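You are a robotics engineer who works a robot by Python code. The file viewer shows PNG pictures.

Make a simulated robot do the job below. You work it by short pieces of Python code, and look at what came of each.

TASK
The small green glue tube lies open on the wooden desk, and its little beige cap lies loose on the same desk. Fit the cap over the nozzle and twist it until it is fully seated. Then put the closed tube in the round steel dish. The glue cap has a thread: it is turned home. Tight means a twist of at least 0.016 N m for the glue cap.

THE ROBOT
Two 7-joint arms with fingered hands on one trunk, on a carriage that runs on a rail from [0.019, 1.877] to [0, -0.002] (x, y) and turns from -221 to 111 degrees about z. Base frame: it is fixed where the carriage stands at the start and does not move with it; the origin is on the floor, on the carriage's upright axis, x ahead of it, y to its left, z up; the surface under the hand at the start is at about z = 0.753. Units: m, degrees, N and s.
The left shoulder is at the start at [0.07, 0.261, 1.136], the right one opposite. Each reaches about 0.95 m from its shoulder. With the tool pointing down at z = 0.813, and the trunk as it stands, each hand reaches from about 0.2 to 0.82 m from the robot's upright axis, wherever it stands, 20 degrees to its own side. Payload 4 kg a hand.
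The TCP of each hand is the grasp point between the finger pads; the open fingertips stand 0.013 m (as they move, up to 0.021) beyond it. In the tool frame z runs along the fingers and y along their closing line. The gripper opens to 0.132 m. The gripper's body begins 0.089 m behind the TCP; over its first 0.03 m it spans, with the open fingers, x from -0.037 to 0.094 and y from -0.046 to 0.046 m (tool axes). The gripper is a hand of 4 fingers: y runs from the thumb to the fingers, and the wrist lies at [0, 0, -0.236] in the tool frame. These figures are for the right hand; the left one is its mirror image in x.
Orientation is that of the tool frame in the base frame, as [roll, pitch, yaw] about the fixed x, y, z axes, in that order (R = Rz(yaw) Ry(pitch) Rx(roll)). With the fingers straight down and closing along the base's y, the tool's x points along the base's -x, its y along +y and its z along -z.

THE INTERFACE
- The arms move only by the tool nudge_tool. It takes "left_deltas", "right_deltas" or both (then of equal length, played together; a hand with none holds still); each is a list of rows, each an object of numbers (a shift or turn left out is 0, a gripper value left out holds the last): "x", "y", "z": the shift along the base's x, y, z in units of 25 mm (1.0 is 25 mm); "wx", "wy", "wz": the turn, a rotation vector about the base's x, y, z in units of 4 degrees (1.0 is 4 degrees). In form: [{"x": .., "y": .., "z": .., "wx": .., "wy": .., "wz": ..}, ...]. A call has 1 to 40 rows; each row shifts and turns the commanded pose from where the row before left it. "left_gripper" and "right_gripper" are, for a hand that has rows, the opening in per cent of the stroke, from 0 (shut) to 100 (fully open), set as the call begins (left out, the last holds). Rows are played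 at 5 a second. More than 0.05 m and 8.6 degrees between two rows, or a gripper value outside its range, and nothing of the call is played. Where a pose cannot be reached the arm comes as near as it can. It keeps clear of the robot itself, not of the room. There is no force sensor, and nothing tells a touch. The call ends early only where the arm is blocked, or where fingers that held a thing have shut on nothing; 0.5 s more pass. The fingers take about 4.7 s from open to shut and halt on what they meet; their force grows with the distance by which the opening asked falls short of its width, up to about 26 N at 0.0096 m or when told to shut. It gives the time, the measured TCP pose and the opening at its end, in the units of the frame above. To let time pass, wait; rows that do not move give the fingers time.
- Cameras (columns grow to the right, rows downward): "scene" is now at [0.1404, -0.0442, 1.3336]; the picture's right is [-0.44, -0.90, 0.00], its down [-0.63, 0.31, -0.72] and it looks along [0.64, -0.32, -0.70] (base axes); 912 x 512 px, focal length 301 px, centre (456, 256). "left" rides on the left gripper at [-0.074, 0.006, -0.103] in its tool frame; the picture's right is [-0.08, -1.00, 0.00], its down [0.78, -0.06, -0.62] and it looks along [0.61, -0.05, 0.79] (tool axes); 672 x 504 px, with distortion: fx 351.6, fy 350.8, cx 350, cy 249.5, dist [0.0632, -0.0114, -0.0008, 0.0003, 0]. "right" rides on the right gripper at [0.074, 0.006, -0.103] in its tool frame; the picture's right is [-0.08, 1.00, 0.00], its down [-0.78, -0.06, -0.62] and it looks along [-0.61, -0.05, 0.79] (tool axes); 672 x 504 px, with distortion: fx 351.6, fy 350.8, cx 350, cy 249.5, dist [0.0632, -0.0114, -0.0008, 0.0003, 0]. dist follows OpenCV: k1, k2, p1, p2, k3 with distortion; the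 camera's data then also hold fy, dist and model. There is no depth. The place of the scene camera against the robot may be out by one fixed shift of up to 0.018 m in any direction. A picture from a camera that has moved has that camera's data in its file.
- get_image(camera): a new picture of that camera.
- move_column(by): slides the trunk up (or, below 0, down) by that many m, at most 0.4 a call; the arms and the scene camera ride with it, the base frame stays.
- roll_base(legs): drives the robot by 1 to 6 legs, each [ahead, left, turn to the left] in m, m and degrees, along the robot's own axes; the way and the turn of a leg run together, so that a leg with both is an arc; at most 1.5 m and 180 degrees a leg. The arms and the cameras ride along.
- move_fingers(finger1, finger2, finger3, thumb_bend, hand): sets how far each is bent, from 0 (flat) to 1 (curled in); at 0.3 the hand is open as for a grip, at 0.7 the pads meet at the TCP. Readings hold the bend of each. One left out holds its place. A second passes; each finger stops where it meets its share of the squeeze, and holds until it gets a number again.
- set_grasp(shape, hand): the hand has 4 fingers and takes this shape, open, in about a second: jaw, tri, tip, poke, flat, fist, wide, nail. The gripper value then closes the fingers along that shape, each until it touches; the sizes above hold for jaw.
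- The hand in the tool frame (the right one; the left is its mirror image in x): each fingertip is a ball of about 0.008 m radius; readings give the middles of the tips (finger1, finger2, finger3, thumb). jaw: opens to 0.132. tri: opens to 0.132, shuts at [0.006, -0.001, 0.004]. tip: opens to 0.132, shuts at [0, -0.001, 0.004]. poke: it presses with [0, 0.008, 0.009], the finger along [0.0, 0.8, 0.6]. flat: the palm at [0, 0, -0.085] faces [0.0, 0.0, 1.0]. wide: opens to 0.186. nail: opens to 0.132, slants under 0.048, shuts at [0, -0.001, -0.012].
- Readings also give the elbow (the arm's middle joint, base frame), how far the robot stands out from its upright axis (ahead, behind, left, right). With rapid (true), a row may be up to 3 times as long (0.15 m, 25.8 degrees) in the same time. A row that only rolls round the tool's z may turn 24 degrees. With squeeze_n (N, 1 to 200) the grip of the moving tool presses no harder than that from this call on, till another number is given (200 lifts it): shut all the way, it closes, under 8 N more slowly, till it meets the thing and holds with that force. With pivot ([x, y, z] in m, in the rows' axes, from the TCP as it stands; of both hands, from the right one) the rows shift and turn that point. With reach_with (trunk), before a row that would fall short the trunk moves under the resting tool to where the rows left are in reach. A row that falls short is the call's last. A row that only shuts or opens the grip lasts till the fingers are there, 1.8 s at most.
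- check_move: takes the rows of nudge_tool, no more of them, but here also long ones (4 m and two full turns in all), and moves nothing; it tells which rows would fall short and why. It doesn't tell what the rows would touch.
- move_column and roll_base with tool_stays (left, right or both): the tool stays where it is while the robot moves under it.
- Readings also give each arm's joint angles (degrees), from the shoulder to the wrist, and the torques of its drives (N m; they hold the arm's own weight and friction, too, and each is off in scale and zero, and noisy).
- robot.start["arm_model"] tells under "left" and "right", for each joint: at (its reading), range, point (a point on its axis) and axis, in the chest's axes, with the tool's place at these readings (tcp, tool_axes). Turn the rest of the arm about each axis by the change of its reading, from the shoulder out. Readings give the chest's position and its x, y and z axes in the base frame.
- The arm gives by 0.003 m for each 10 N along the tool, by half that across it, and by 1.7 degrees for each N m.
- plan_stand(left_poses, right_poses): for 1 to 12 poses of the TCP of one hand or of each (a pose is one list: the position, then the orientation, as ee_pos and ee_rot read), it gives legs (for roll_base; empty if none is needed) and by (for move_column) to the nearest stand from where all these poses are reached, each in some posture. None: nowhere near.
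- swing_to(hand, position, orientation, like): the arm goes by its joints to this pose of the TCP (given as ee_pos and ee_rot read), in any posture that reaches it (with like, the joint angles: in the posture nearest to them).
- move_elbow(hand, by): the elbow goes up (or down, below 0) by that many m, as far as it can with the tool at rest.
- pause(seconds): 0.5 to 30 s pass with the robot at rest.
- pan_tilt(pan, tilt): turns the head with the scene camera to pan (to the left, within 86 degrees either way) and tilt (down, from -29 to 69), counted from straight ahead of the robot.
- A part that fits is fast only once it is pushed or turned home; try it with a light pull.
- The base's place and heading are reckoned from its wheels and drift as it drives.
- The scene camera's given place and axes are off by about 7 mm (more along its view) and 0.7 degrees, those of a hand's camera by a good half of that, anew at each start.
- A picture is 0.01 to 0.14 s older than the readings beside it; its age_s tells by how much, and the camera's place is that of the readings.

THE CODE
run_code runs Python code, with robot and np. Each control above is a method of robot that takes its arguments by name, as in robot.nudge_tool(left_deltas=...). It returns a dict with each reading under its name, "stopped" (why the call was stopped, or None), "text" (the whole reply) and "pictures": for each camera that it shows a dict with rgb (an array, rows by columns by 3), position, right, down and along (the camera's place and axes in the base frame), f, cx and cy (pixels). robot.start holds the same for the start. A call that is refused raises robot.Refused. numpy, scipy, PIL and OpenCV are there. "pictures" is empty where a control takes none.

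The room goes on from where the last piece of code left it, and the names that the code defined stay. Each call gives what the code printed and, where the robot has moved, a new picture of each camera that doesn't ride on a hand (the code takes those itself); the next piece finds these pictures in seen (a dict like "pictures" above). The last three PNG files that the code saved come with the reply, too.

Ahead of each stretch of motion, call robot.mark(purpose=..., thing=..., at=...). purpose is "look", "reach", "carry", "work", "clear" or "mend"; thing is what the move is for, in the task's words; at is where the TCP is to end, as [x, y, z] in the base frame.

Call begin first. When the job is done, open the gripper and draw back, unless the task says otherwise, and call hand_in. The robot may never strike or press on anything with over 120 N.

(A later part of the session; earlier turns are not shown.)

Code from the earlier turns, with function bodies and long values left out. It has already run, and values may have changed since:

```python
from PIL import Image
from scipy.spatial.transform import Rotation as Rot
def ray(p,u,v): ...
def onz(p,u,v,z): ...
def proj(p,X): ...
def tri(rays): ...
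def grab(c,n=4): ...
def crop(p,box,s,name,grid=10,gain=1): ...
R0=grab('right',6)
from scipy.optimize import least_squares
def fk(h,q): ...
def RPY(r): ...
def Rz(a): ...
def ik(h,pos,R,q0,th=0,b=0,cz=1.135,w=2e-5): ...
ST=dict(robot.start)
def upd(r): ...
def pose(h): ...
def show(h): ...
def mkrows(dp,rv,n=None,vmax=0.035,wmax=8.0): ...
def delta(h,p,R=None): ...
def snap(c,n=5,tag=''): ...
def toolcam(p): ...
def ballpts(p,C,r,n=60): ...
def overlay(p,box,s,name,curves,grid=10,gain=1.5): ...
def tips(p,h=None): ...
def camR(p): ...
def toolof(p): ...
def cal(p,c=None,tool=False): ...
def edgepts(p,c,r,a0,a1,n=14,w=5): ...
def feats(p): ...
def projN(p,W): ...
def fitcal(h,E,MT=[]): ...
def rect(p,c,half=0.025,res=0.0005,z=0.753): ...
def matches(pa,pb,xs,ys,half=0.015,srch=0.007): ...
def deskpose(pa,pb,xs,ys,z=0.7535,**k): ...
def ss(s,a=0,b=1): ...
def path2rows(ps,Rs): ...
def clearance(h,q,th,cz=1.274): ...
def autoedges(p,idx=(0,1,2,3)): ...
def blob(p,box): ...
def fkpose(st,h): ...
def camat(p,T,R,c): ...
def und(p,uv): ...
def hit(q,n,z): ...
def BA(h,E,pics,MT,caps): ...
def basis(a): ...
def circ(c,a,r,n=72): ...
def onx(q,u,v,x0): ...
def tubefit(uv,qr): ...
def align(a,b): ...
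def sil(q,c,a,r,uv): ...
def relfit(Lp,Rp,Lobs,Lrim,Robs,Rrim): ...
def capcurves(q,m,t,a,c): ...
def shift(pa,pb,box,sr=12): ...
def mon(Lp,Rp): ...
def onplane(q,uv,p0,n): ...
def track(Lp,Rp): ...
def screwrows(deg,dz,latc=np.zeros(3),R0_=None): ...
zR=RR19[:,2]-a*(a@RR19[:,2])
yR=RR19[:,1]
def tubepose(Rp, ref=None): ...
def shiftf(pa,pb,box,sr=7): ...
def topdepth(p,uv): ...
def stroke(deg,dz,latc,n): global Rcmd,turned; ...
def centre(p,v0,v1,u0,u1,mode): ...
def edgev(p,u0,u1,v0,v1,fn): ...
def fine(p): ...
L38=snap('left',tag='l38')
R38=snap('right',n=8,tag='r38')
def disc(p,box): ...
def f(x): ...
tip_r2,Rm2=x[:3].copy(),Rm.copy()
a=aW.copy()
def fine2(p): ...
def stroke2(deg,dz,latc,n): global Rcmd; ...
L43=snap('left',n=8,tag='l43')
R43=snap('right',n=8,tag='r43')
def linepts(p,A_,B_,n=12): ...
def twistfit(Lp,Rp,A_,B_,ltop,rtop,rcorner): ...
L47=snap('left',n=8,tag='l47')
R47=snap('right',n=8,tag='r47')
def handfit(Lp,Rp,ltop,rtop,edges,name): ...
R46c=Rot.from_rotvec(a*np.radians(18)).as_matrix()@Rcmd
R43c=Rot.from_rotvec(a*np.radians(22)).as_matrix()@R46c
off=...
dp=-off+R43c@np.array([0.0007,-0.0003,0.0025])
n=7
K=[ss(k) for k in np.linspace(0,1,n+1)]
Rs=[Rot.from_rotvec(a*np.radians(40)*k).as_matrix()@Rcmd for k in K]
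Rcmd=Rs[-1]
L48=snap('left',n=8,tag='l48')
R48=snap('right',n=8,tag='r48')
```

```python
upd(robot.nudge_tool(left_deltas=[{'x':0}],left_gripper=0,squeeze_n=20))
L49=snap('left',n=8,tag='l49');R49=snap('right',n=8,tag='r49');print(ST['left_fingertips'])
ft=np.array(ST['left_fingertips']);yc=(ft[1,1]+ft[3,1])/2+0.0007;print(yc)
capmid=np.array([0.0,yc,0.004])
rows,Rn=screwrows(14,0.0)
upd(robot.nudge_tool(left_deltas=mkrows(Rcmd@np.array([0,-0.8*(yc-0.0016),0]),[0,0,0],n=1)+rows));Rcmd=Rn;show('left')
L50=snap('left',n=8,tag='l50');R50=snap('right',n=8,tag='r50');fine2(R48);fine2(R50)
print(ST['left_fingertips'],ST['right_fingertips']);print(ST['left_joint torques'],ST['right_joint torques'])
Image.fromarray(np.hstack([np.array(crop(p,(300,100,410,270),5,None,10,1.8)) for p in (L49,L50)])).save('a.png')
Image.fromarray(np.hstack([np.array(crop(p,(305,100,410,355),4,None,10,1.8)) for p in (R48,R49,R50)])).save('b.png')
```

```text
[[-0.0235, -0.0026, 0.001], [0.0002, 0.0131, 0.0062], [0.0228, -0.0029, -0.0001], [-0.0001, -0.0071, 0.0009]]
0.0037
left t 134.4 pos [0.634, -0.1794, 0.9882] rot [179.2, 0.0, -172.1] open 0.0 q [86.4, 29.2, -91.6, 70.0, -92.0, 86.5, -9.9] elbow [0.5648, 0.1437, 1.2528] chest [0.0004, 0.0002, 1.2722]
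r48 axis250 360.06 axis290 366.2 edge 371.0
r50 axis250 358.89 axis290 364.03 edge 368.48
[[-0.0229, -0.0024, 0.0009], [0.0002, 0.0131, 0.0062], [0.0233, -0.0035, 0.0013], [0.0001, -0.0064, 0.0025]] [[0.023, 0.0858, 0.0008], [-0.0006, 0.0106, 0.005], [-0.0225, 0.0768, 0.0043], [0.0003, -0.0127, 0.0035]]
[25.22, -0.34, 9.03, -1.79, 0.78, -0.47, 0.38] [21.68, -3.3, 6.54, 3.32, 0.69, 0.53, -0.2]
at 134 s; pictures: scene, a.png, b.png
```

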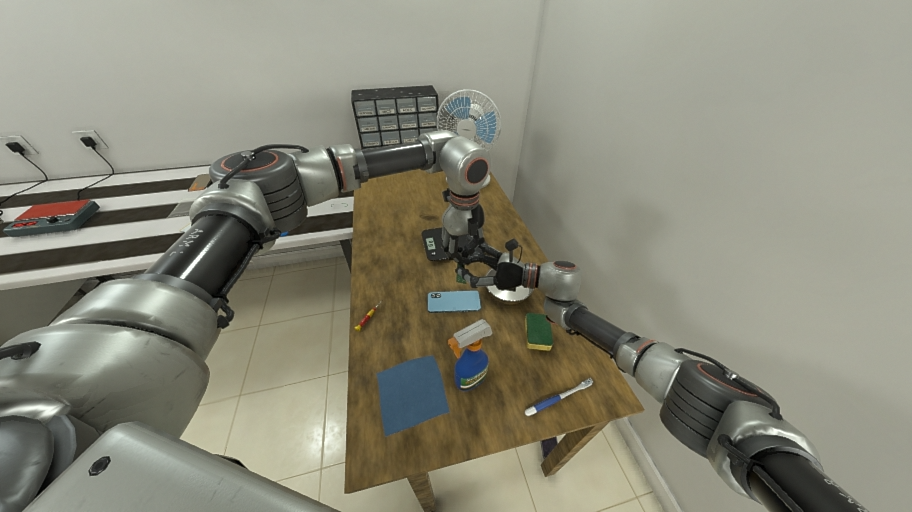

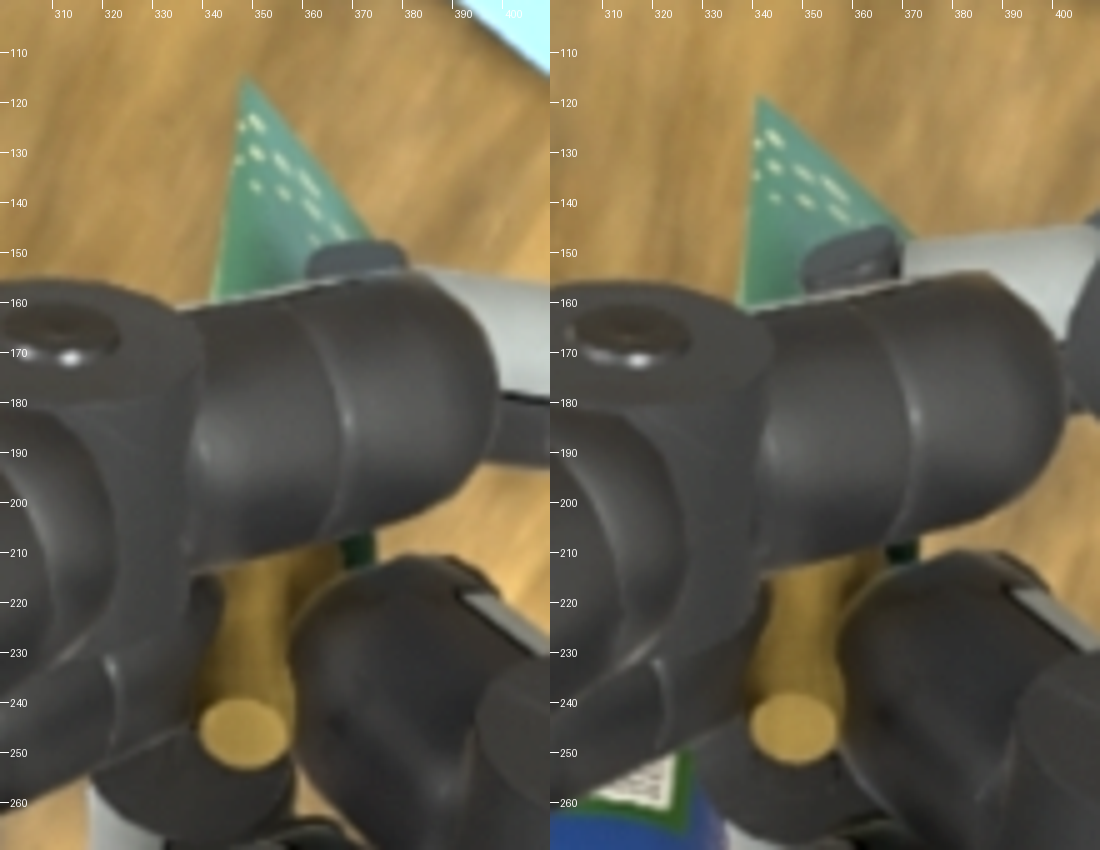

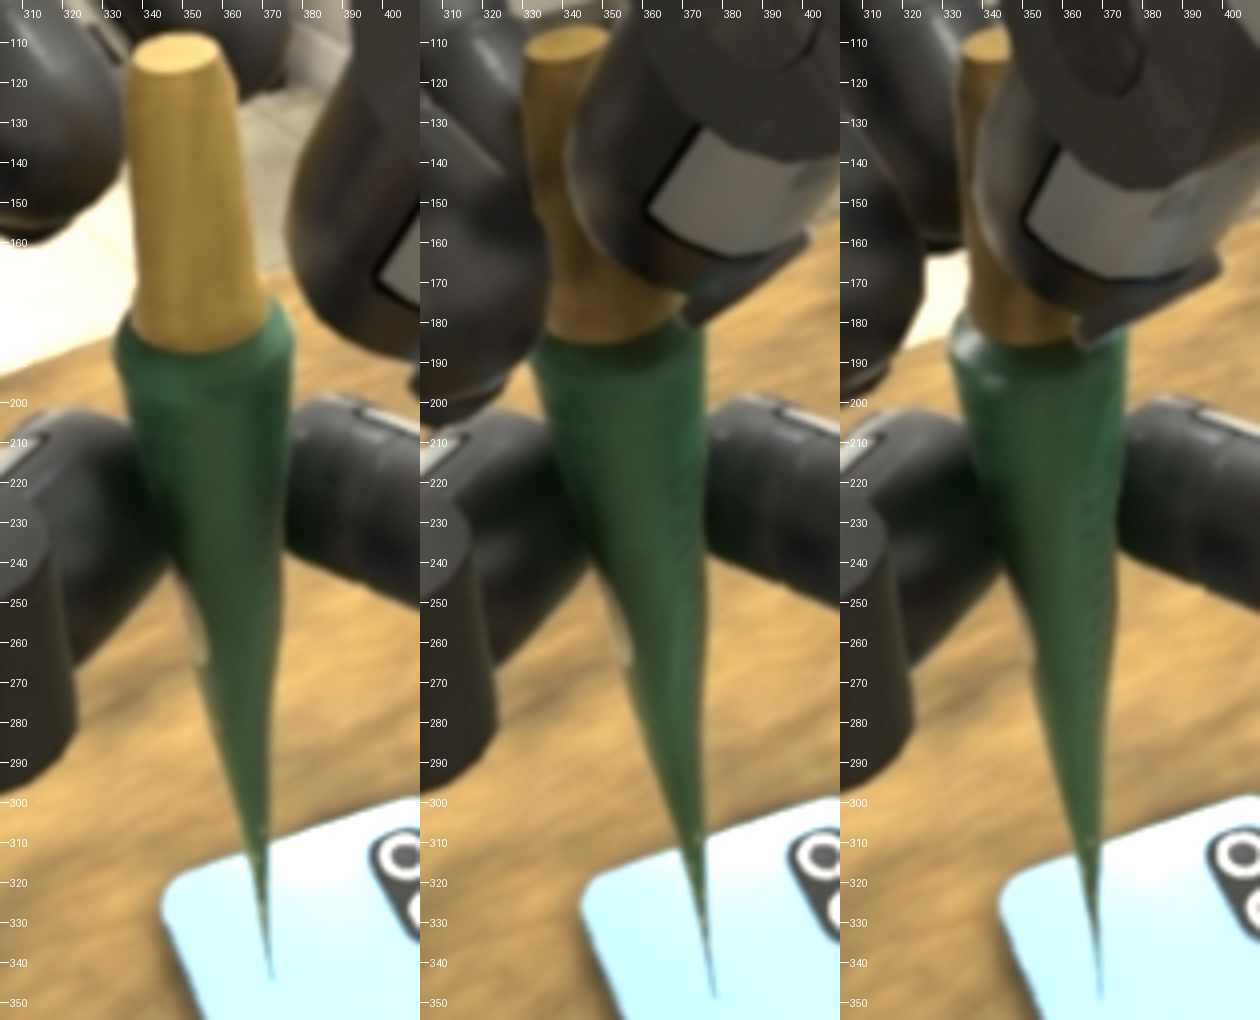

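```python
twistfit(L49,R49,(348.5,114),(375,147.3),(348.5,246.3),(341.3,110.3),(378.5,350.5))
twistfit(L50,R50,(341,118),(373,147.5),(348.2,245.3),(345.5,110.5),(370,350.5))
rows,Rn=screwrows(12,0.0,-0.0006*zR)
upd(robot.nudge_tool(left_deltas=rows));Rcmd=Rn;show('left')
L51=snap('left',n=8,tag='l51');R51=snap('right',n=8,tag='r51');fine2(R51)
print(ST['left_fingertips'],ST['right_fingertips']);print(ST['left_joint torques'],ST['right_joint torques'])
Image.fromarray(np.hstack([np.array(crop(p,(300,100,410,270),5,None,10,1.8)) for p in (L50,L51)])).save('a.png')
Image.fromarray(np.hstack([np.array(crop(p,(305,100,410,355),4,None,10,1.8)) for p in (R48,R50,R51)])).save('b.png')
```

```text
l49 twist,pitch,yaw [ 1.93 -2.9  -3.93] cost 2.5
l50 twist,pitch,yaw [-2.59 -2.5  -1.39] cost 3.2
left t 135.3 pos [0.6335, -0.1791, 0.9875] rot [179.4, -0.3, 175.8] open 0.0 q [86.4, 29.2, -91.5, 70.2, -91.9, 86.5, -21.7] elbow [0.5648, 0.1437, 1.2528] chest [0.0004, 0.0002, 1.2722]
r51 axis250 358.69 axis290 363.68 edge 368.3
[[-0.0229, -0.0024, 0.0009], [0.0002, 0.0131, 0.0062], [0.0233, -0.0035, 0.0013], [0.0001, -0.0064, 0.0025]] [[0.023, 0.0858, 0.0008], [-0.0006, 0.0106, 0.005], [-0.0225, 0.0768, 0.0043], [0.0003, -0.0127, 0.0035]]
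[24.45, 0.58, 8.72, -0.47, 1.0, -0.7, 0.11] [21.55, -3.6, 6.33, 2.92, 0.74, 0.52, -0.03]
at 135 s; pictures: scene, a.png, b.png
```

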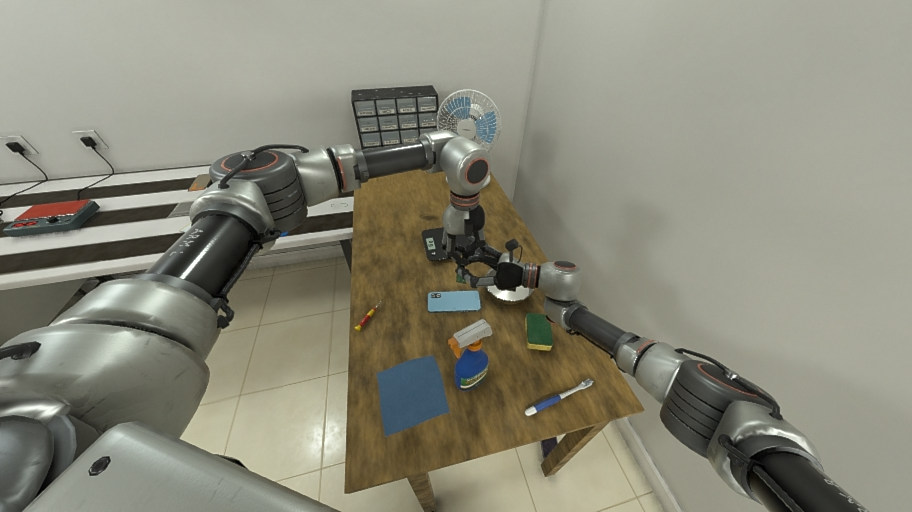

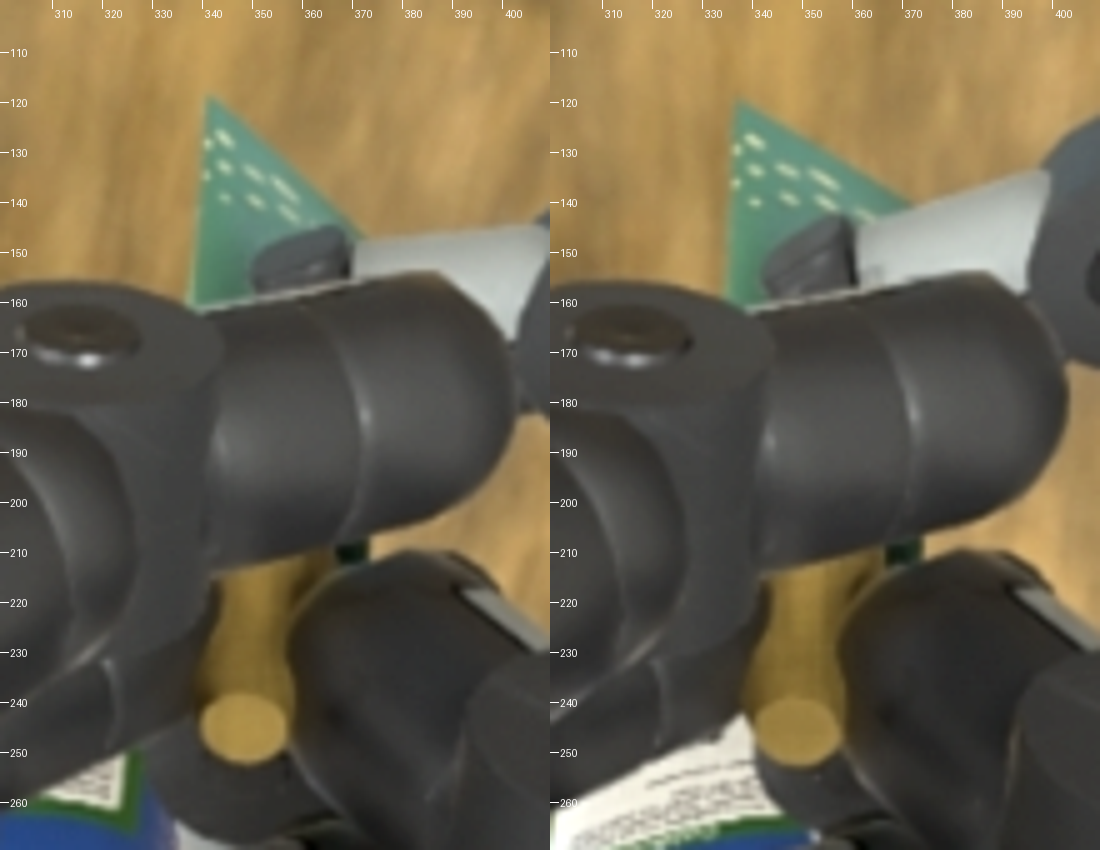

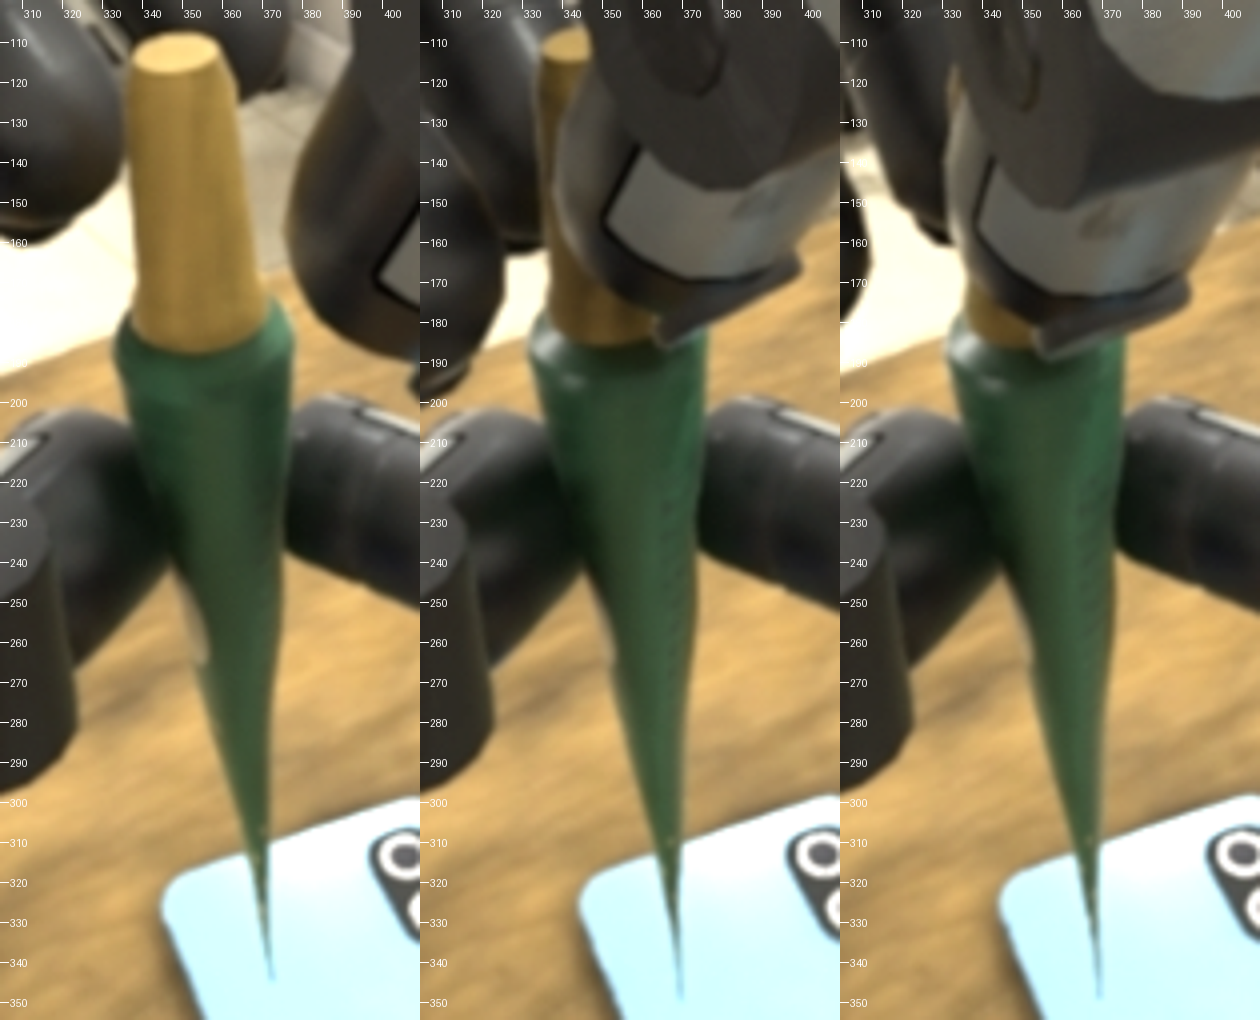

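```python
twistfit(L51,R51,(336.5,119.3),(373,141.5),(348.8,245.7),None,(369.7,350.5))
rows,Rn=screwrows(18,0.0,-0.0005*zR)
upd(robot.nudge_tool(left_deltas=rows));Rcmd=Rn;show('left')
L52=snap('left',n=8,tag='l52');R52=snap('right',n=8,tag='r52');fine2(R52)
print(ST['left_fingertips'],ST['right_fingertips']);print(ST['left_joint torques'],ST['right_joint torques'])
Image.fromarray(np.hstack([np.array(crop(p,(300,100,410,270),5,None,10,1.8)) for p in (L51,L52)])).save('a.png')
Image.fromarray(np.hstack([np.array(crop(p,(305,100,410,355),4,None,10,1.8)) for p in (R48,R51,R52)])).save('b.png')
```

```text
l51 twist,pitch,yaw [-3.59 -1.89 -1.46] cost 1.7
left t 136.4 pos [0.6319, -0.1794, 0.9875] rot [179.4, -0.3, 157.6] open 0.0 q [86.4, 29.1, -91.6, 70.4, -92.0, 86.6, -39.7] elbow [0.5648, 0.1437, 1.2528] chest [0.0004, 0.0001, 1.2722]
r52 axis250 358.72 axis290 363.75 edge 368.53
[[-0.0229, -0.0024, 0.0009], [0.0002, 0.0131, 0.0062], [0.0233, -0.0035, 0.0013], [0.0001, -0.0064, 0.0025]] [[0.023, 0.0858, 0.0008], [-0.0006, 0.0105, 0.0049], [-0.0225, 0.0768, 0.0043], [0.0003, -0.0127, 0.0035]]
[25.79, -0.86, 8.1, -1.09, 1.08, -0.38, 0.11] [21.87, -3.98, 6.06, 2.61, 0.83, 0.31, -0.2]
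at 136 s; pictures: scene, a.png, b.png
```

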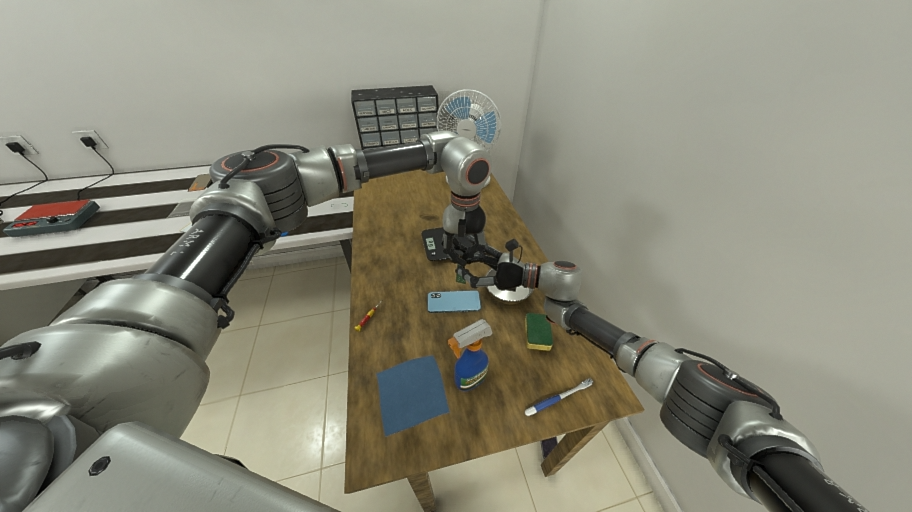

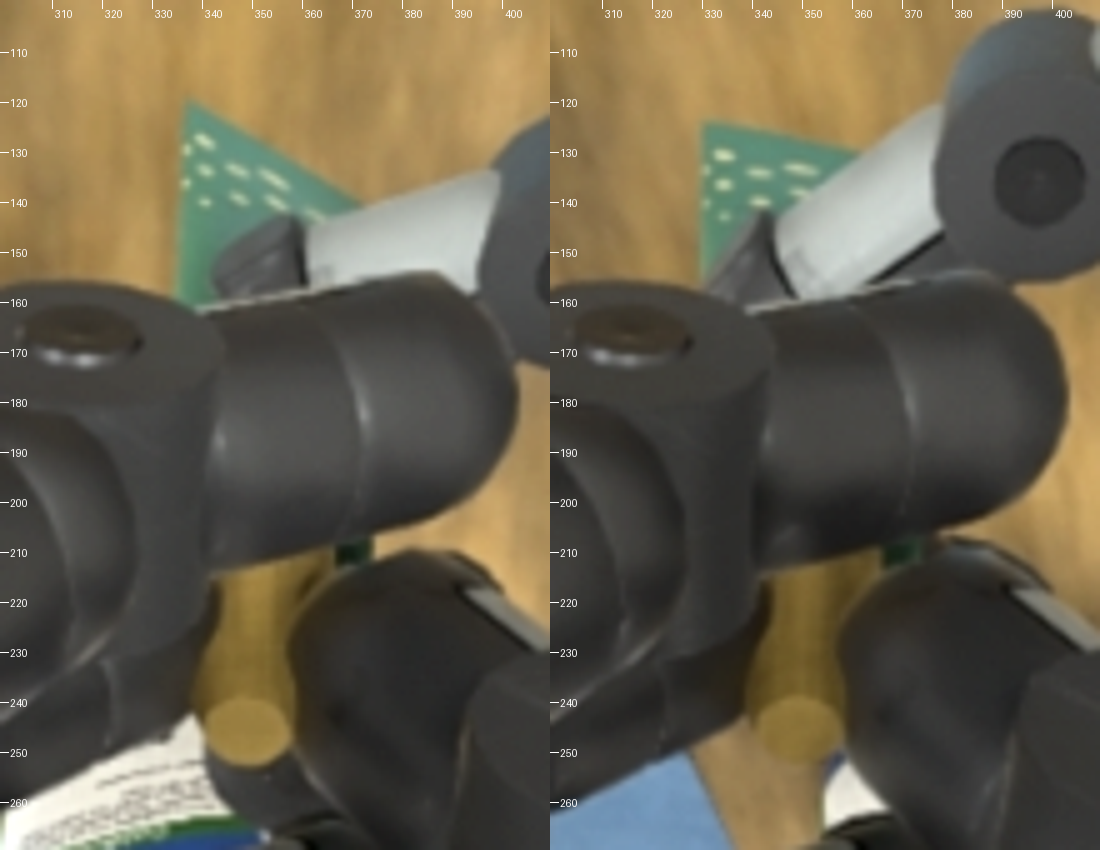

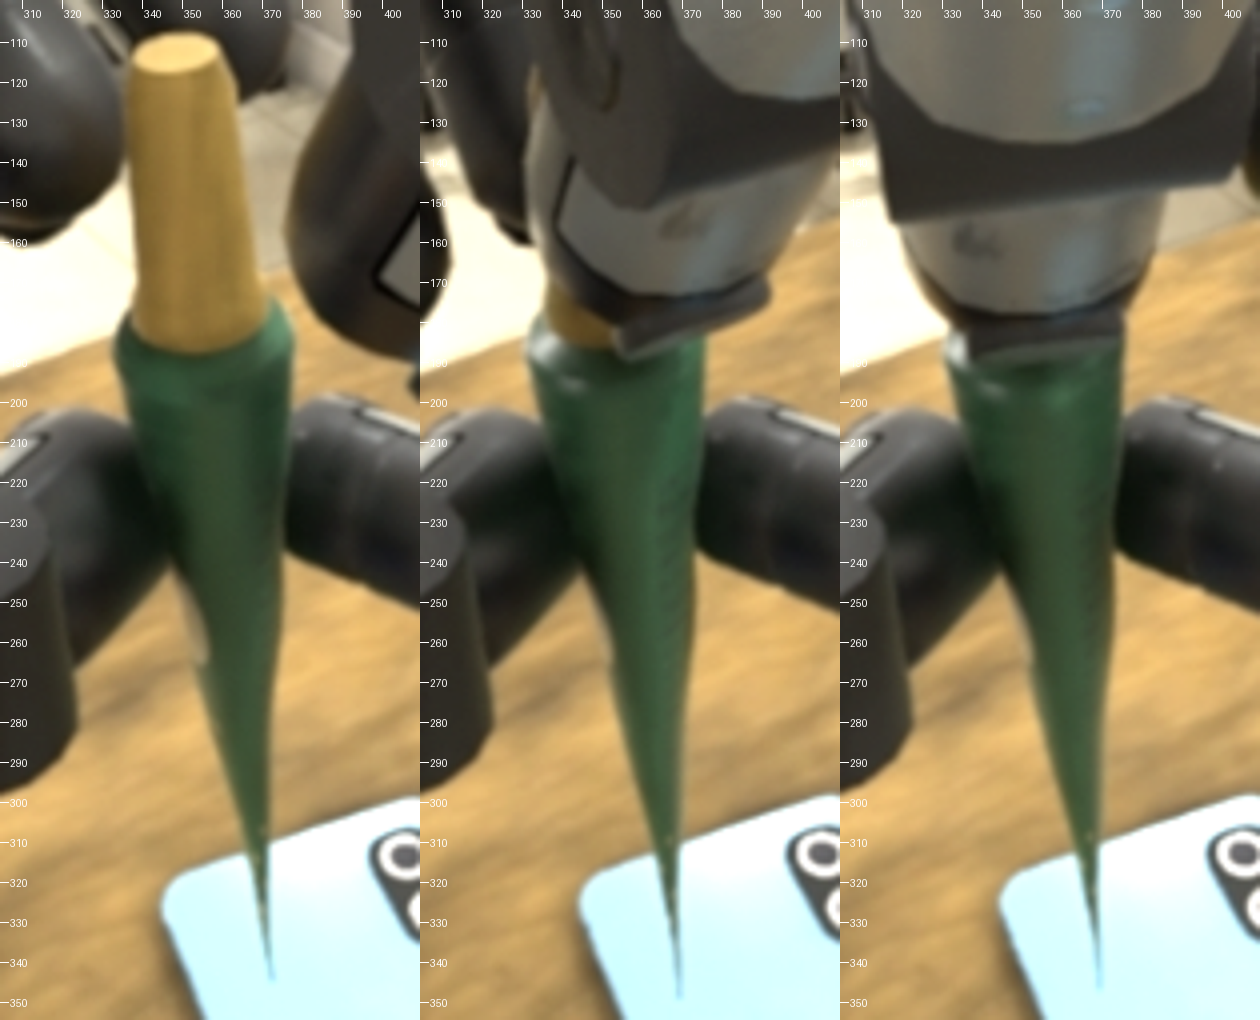

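```python
twistfit(L52,R52,(329.8,123.7),(362,130),(348.8,245.7),None,(369.7,348))
rows,Rn=screwrows(30,0.0001,-0.0002*zR+0.0003*yR)
upd(robot.nudge_tool(left_deltas=rows));Rcmd=Rn;show('left')
L53=snap('left',n=8,tag='l53');R53=snap('right',n=8,tag='r53');fine2(R53)
print(ST['left_fingertips'],ST['right_fingertips']);print(ST['left_joint torques'],ST['right_joint torques'])
Image.fromarray(np.hstack([np.array(crop(p,(300,100,410,270),5,None,10,1.8)) for p in (L52,L53)])).save('a.png')
Image.fromarray(np.hstack([np.array(crop(p,(305,100,410,355),4,None,10,1.8)) for p in (R48,R52,R53)])).save('b.png')
```

```text
l52 twist,pitch,yaw [-2.78 -0.78 -1.38] cost 1.4
left t 137.7 pos [0.6287, -0.1794, 0.9878] rot [179.5, -0.7, 127.7] open 0.0 q [86.4, 29.2, -91.6, 70.9, -92.2, 86.6, -69.0] elbow [0.5648, 0.1437, 1.2528] chest [0.0004, 0.0005, 1.2722]
r53 axis250 353.27 axis290 355.45 edge 355.98
[[-0.0229, -0.0024, 0.0009], [0.0002, 0.0131, 0.0062], [0.0233, -0.0035, 0.0013], [0.0001, -0.0064, 0.0025]] [[0.0234, 0.0852, 0.0008], [0.0004, 0.0087, 0.0034], [-0.0225, 0.0768, 0.0043], [0.0002, -0.0139, 0.0041]]
[25.46, -0.73, 8.02, -2.37, 0.68, -0.56, 0.16] [21.76, -3.2, 6.04, 3.84, 0.59, 0.55, -0.16]
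at 138 s; pictures: scene, a.png, b.png
```

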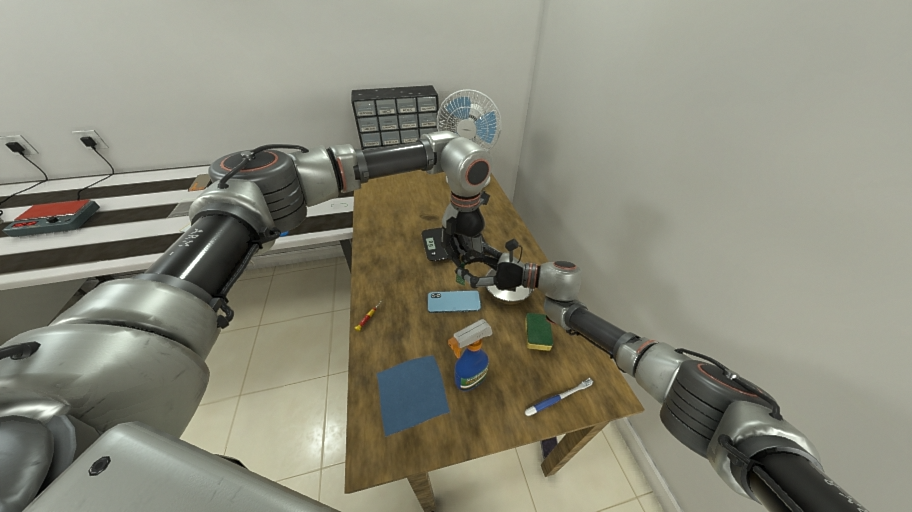

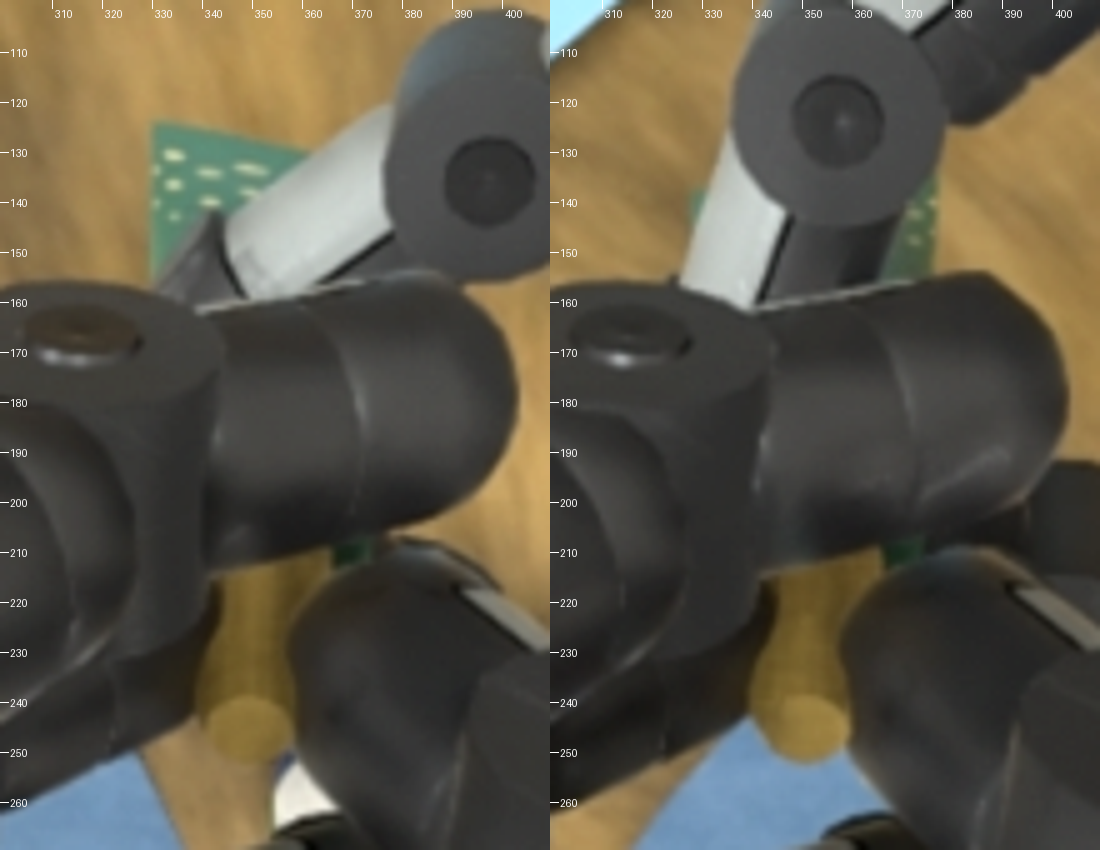

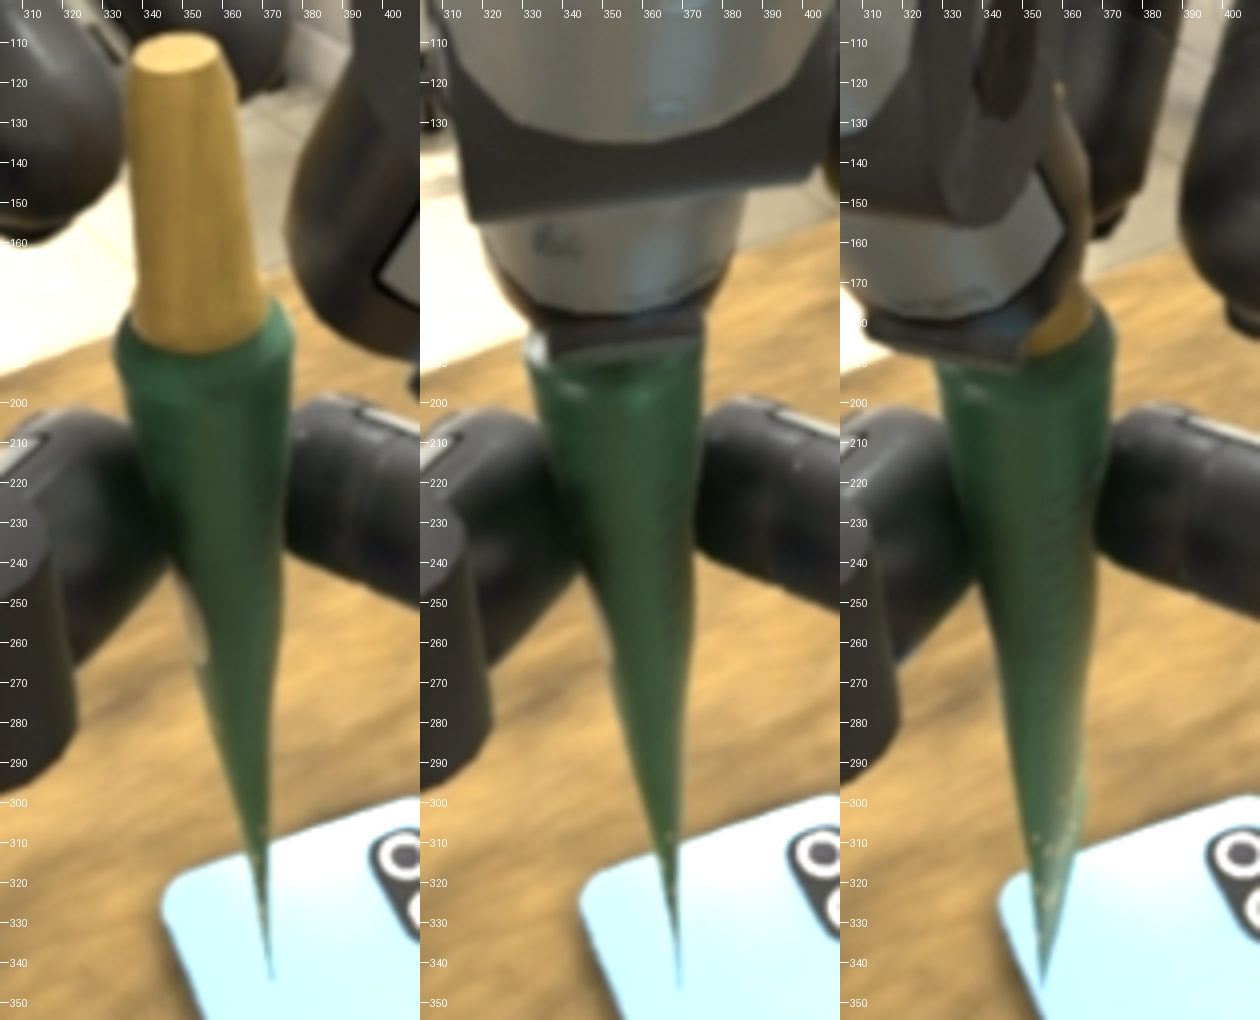

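```python
rows,Rn=screwrows(6,0.0)
upd(robot.nudge_tool(left_deltas=rows+[{'x':0}]+mkrows(a*0.0018,[0,0,0],n=2)));Rcmd=Rn;show('left')
L54=snap('left',n=8,tag='l54');R54=snap('right',n=8,tag='r54')
print(ST['left_fingertips'],ST['right_fingertips']);print(ST['left_joint torques'],ST['right_joint torques'])
Image.fromarray(np.hstack([np.array(crop(p,(300,100,410,270),5,None,10,1.8)) for p in (L53,L54)])).save('a.png')
Image.fromarray(np.hstack([np.array(crop(p,(315,150,400,355),5,None,10,1.6)) for p in (R52,R53,R54)])).save('b.png')
S5=grab('scene',6);crop(S5,(420,220,600,400),6,'s.png',10,1.2);
```

```text
left t 138.8 pos [0.6301, -0.1797, 0.9902] rot [179.6, -0.6, 121.6] open 0.0 q [86.5, 29.3, -91.5, 70.9, -92.0, 86.6, -75.4] elbow [0.5646, 0.1425, 1.2503] chest [0.0004, 0.0002, 1.2722]
[[-0.0225, 0.0012, 0.003], [-0.0006, 0.0095, 0.0068], [0.0234, 0.0013, 0.0029], [0.0004, -0.0101, 0.0044]] [[0.0224, 0.0871, 0.0008], [-0.0001, 0.0106, 0.0049], [-0.0225, 0.0768, 0.0043], [0.0, -0.0142, 0.003]]
[24.4, -0.28, 8.37, -1.84, 1.3, -0.02, 0.19] [22.55, -2.6, 6.72, 2.6, 1.07, 0.0, -0.11]
at 139 s; pictures: scene, a.png, b.png, s.png
```

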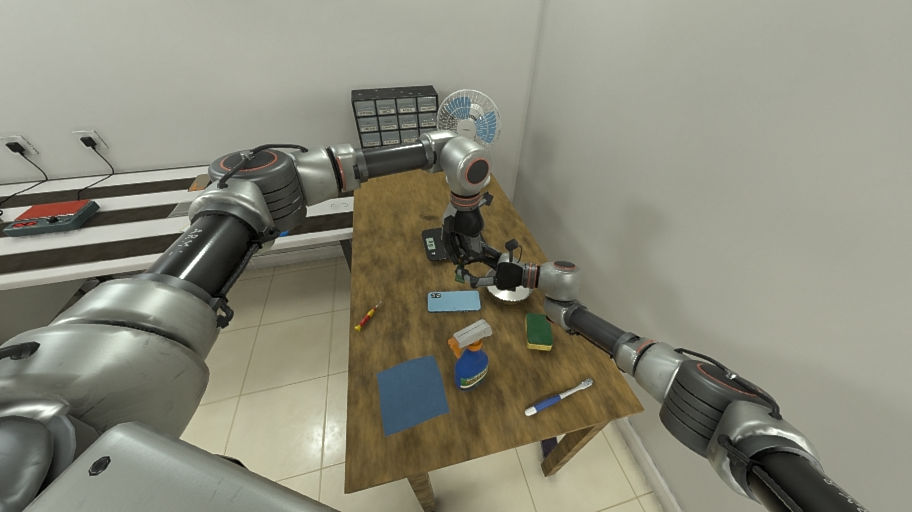

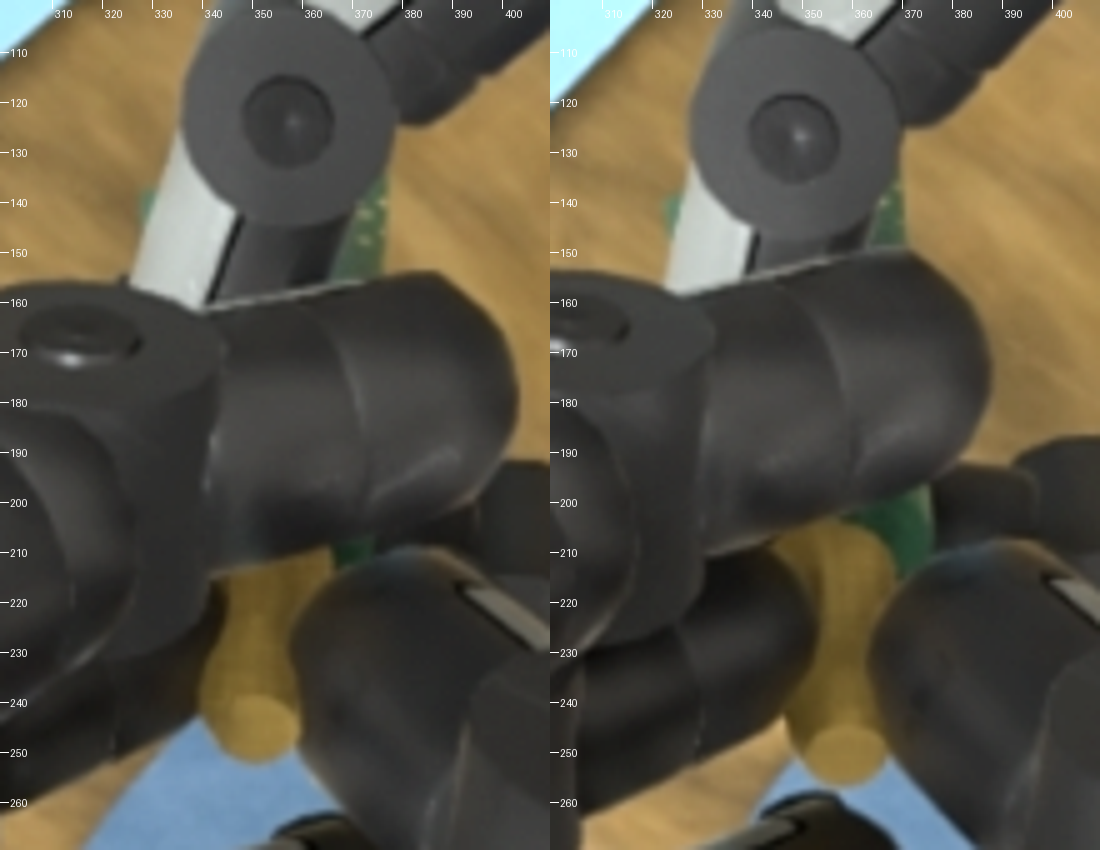

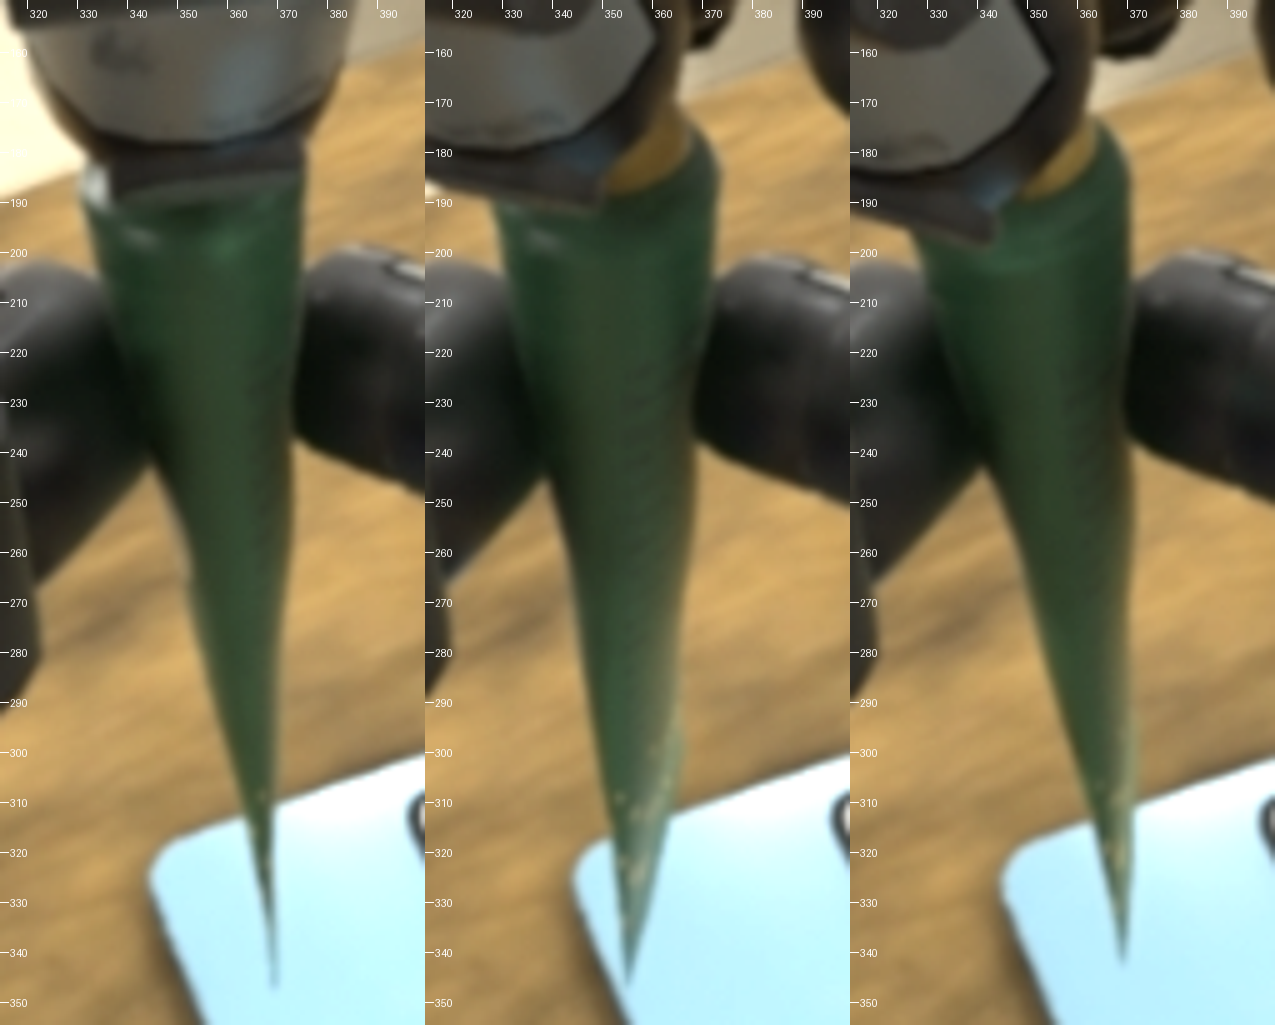

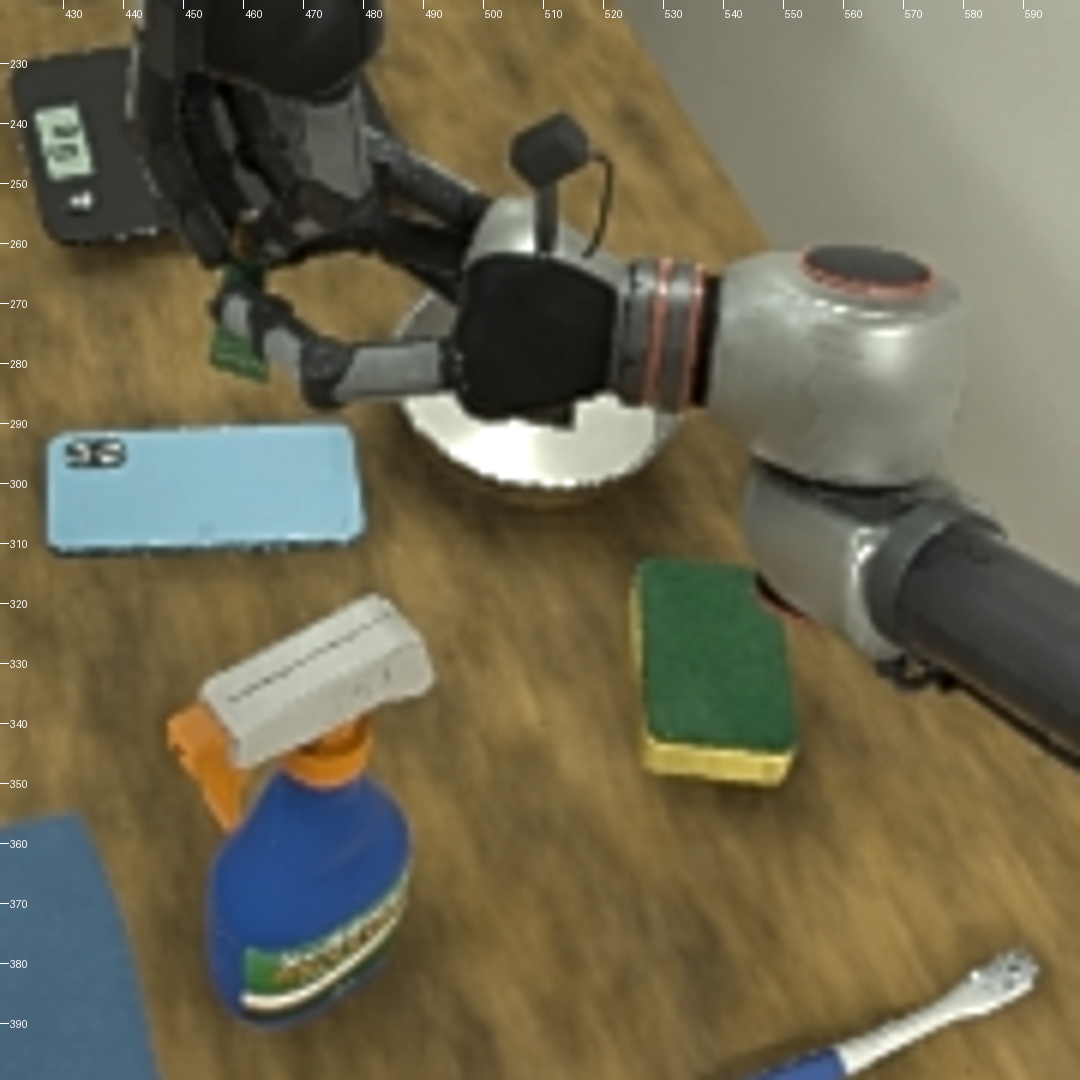

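```python
robot.mark(purpose='clear',thing='beige cap',at=[0.63,-0.13,1.08])
S=np.linspace(0,1,10)
ps=[np.array([0,0.05*ss(s,0.4,1),0.09*ss(s)]) for s in S]
upd(robot.nudge_tool(left_deltas=[{'x':0}]*6+path2rows(ps,[np.eye(3)]*len(S)),left_gripper=20));show('left')
L55=snap('left',n=6,tag='l55');R55=snap('right',n=8,tag='r55');fine(R48);fine(R55)
print(ST['right_fingertips'])
Image.fromarray(L55['rgb']).save('a.png')
Image.fromarray(np.hstack([np.array(crop(p,(305,100,410,355),4,None,10,1.6)) for p in (R48,R55)])).save('b.png')
crop(R0,(250,80,415,235),6,'c.png',10,1);
```

```text
left t 143.3 pos [0.6292, -0.1278, 1.081] rot [179.7, -0.7, 121.6] open 0.0259 q [94.0, 37.3, -89.7, 79.6, -87.5, 94.0, -74.8] elbow [0.5709, 0.197, 1.2956] chest [0.0005, 0.0003, 1.2733]
r48 axis250 362.15 axis290 366.06 edge 370.97 rim 187.85 dots [ 3.     -1.9375  0.4614] shoulder 175.89
r55 axis250 361.72 axis290 364.95 edge 369.19 rim 186.62 dots [ 3.     -1.0625  0.9426] shoulder 175.92
[[0.0224, 0.0871, 0.0008], [0.0002, 0.0109, 0.0065], [-0.0225, 0.0768, 0.0043], [-0.0003, -0.0121, 0.0031]]
at 143 s; pictures: scene, a.png, b.png, c.png
```

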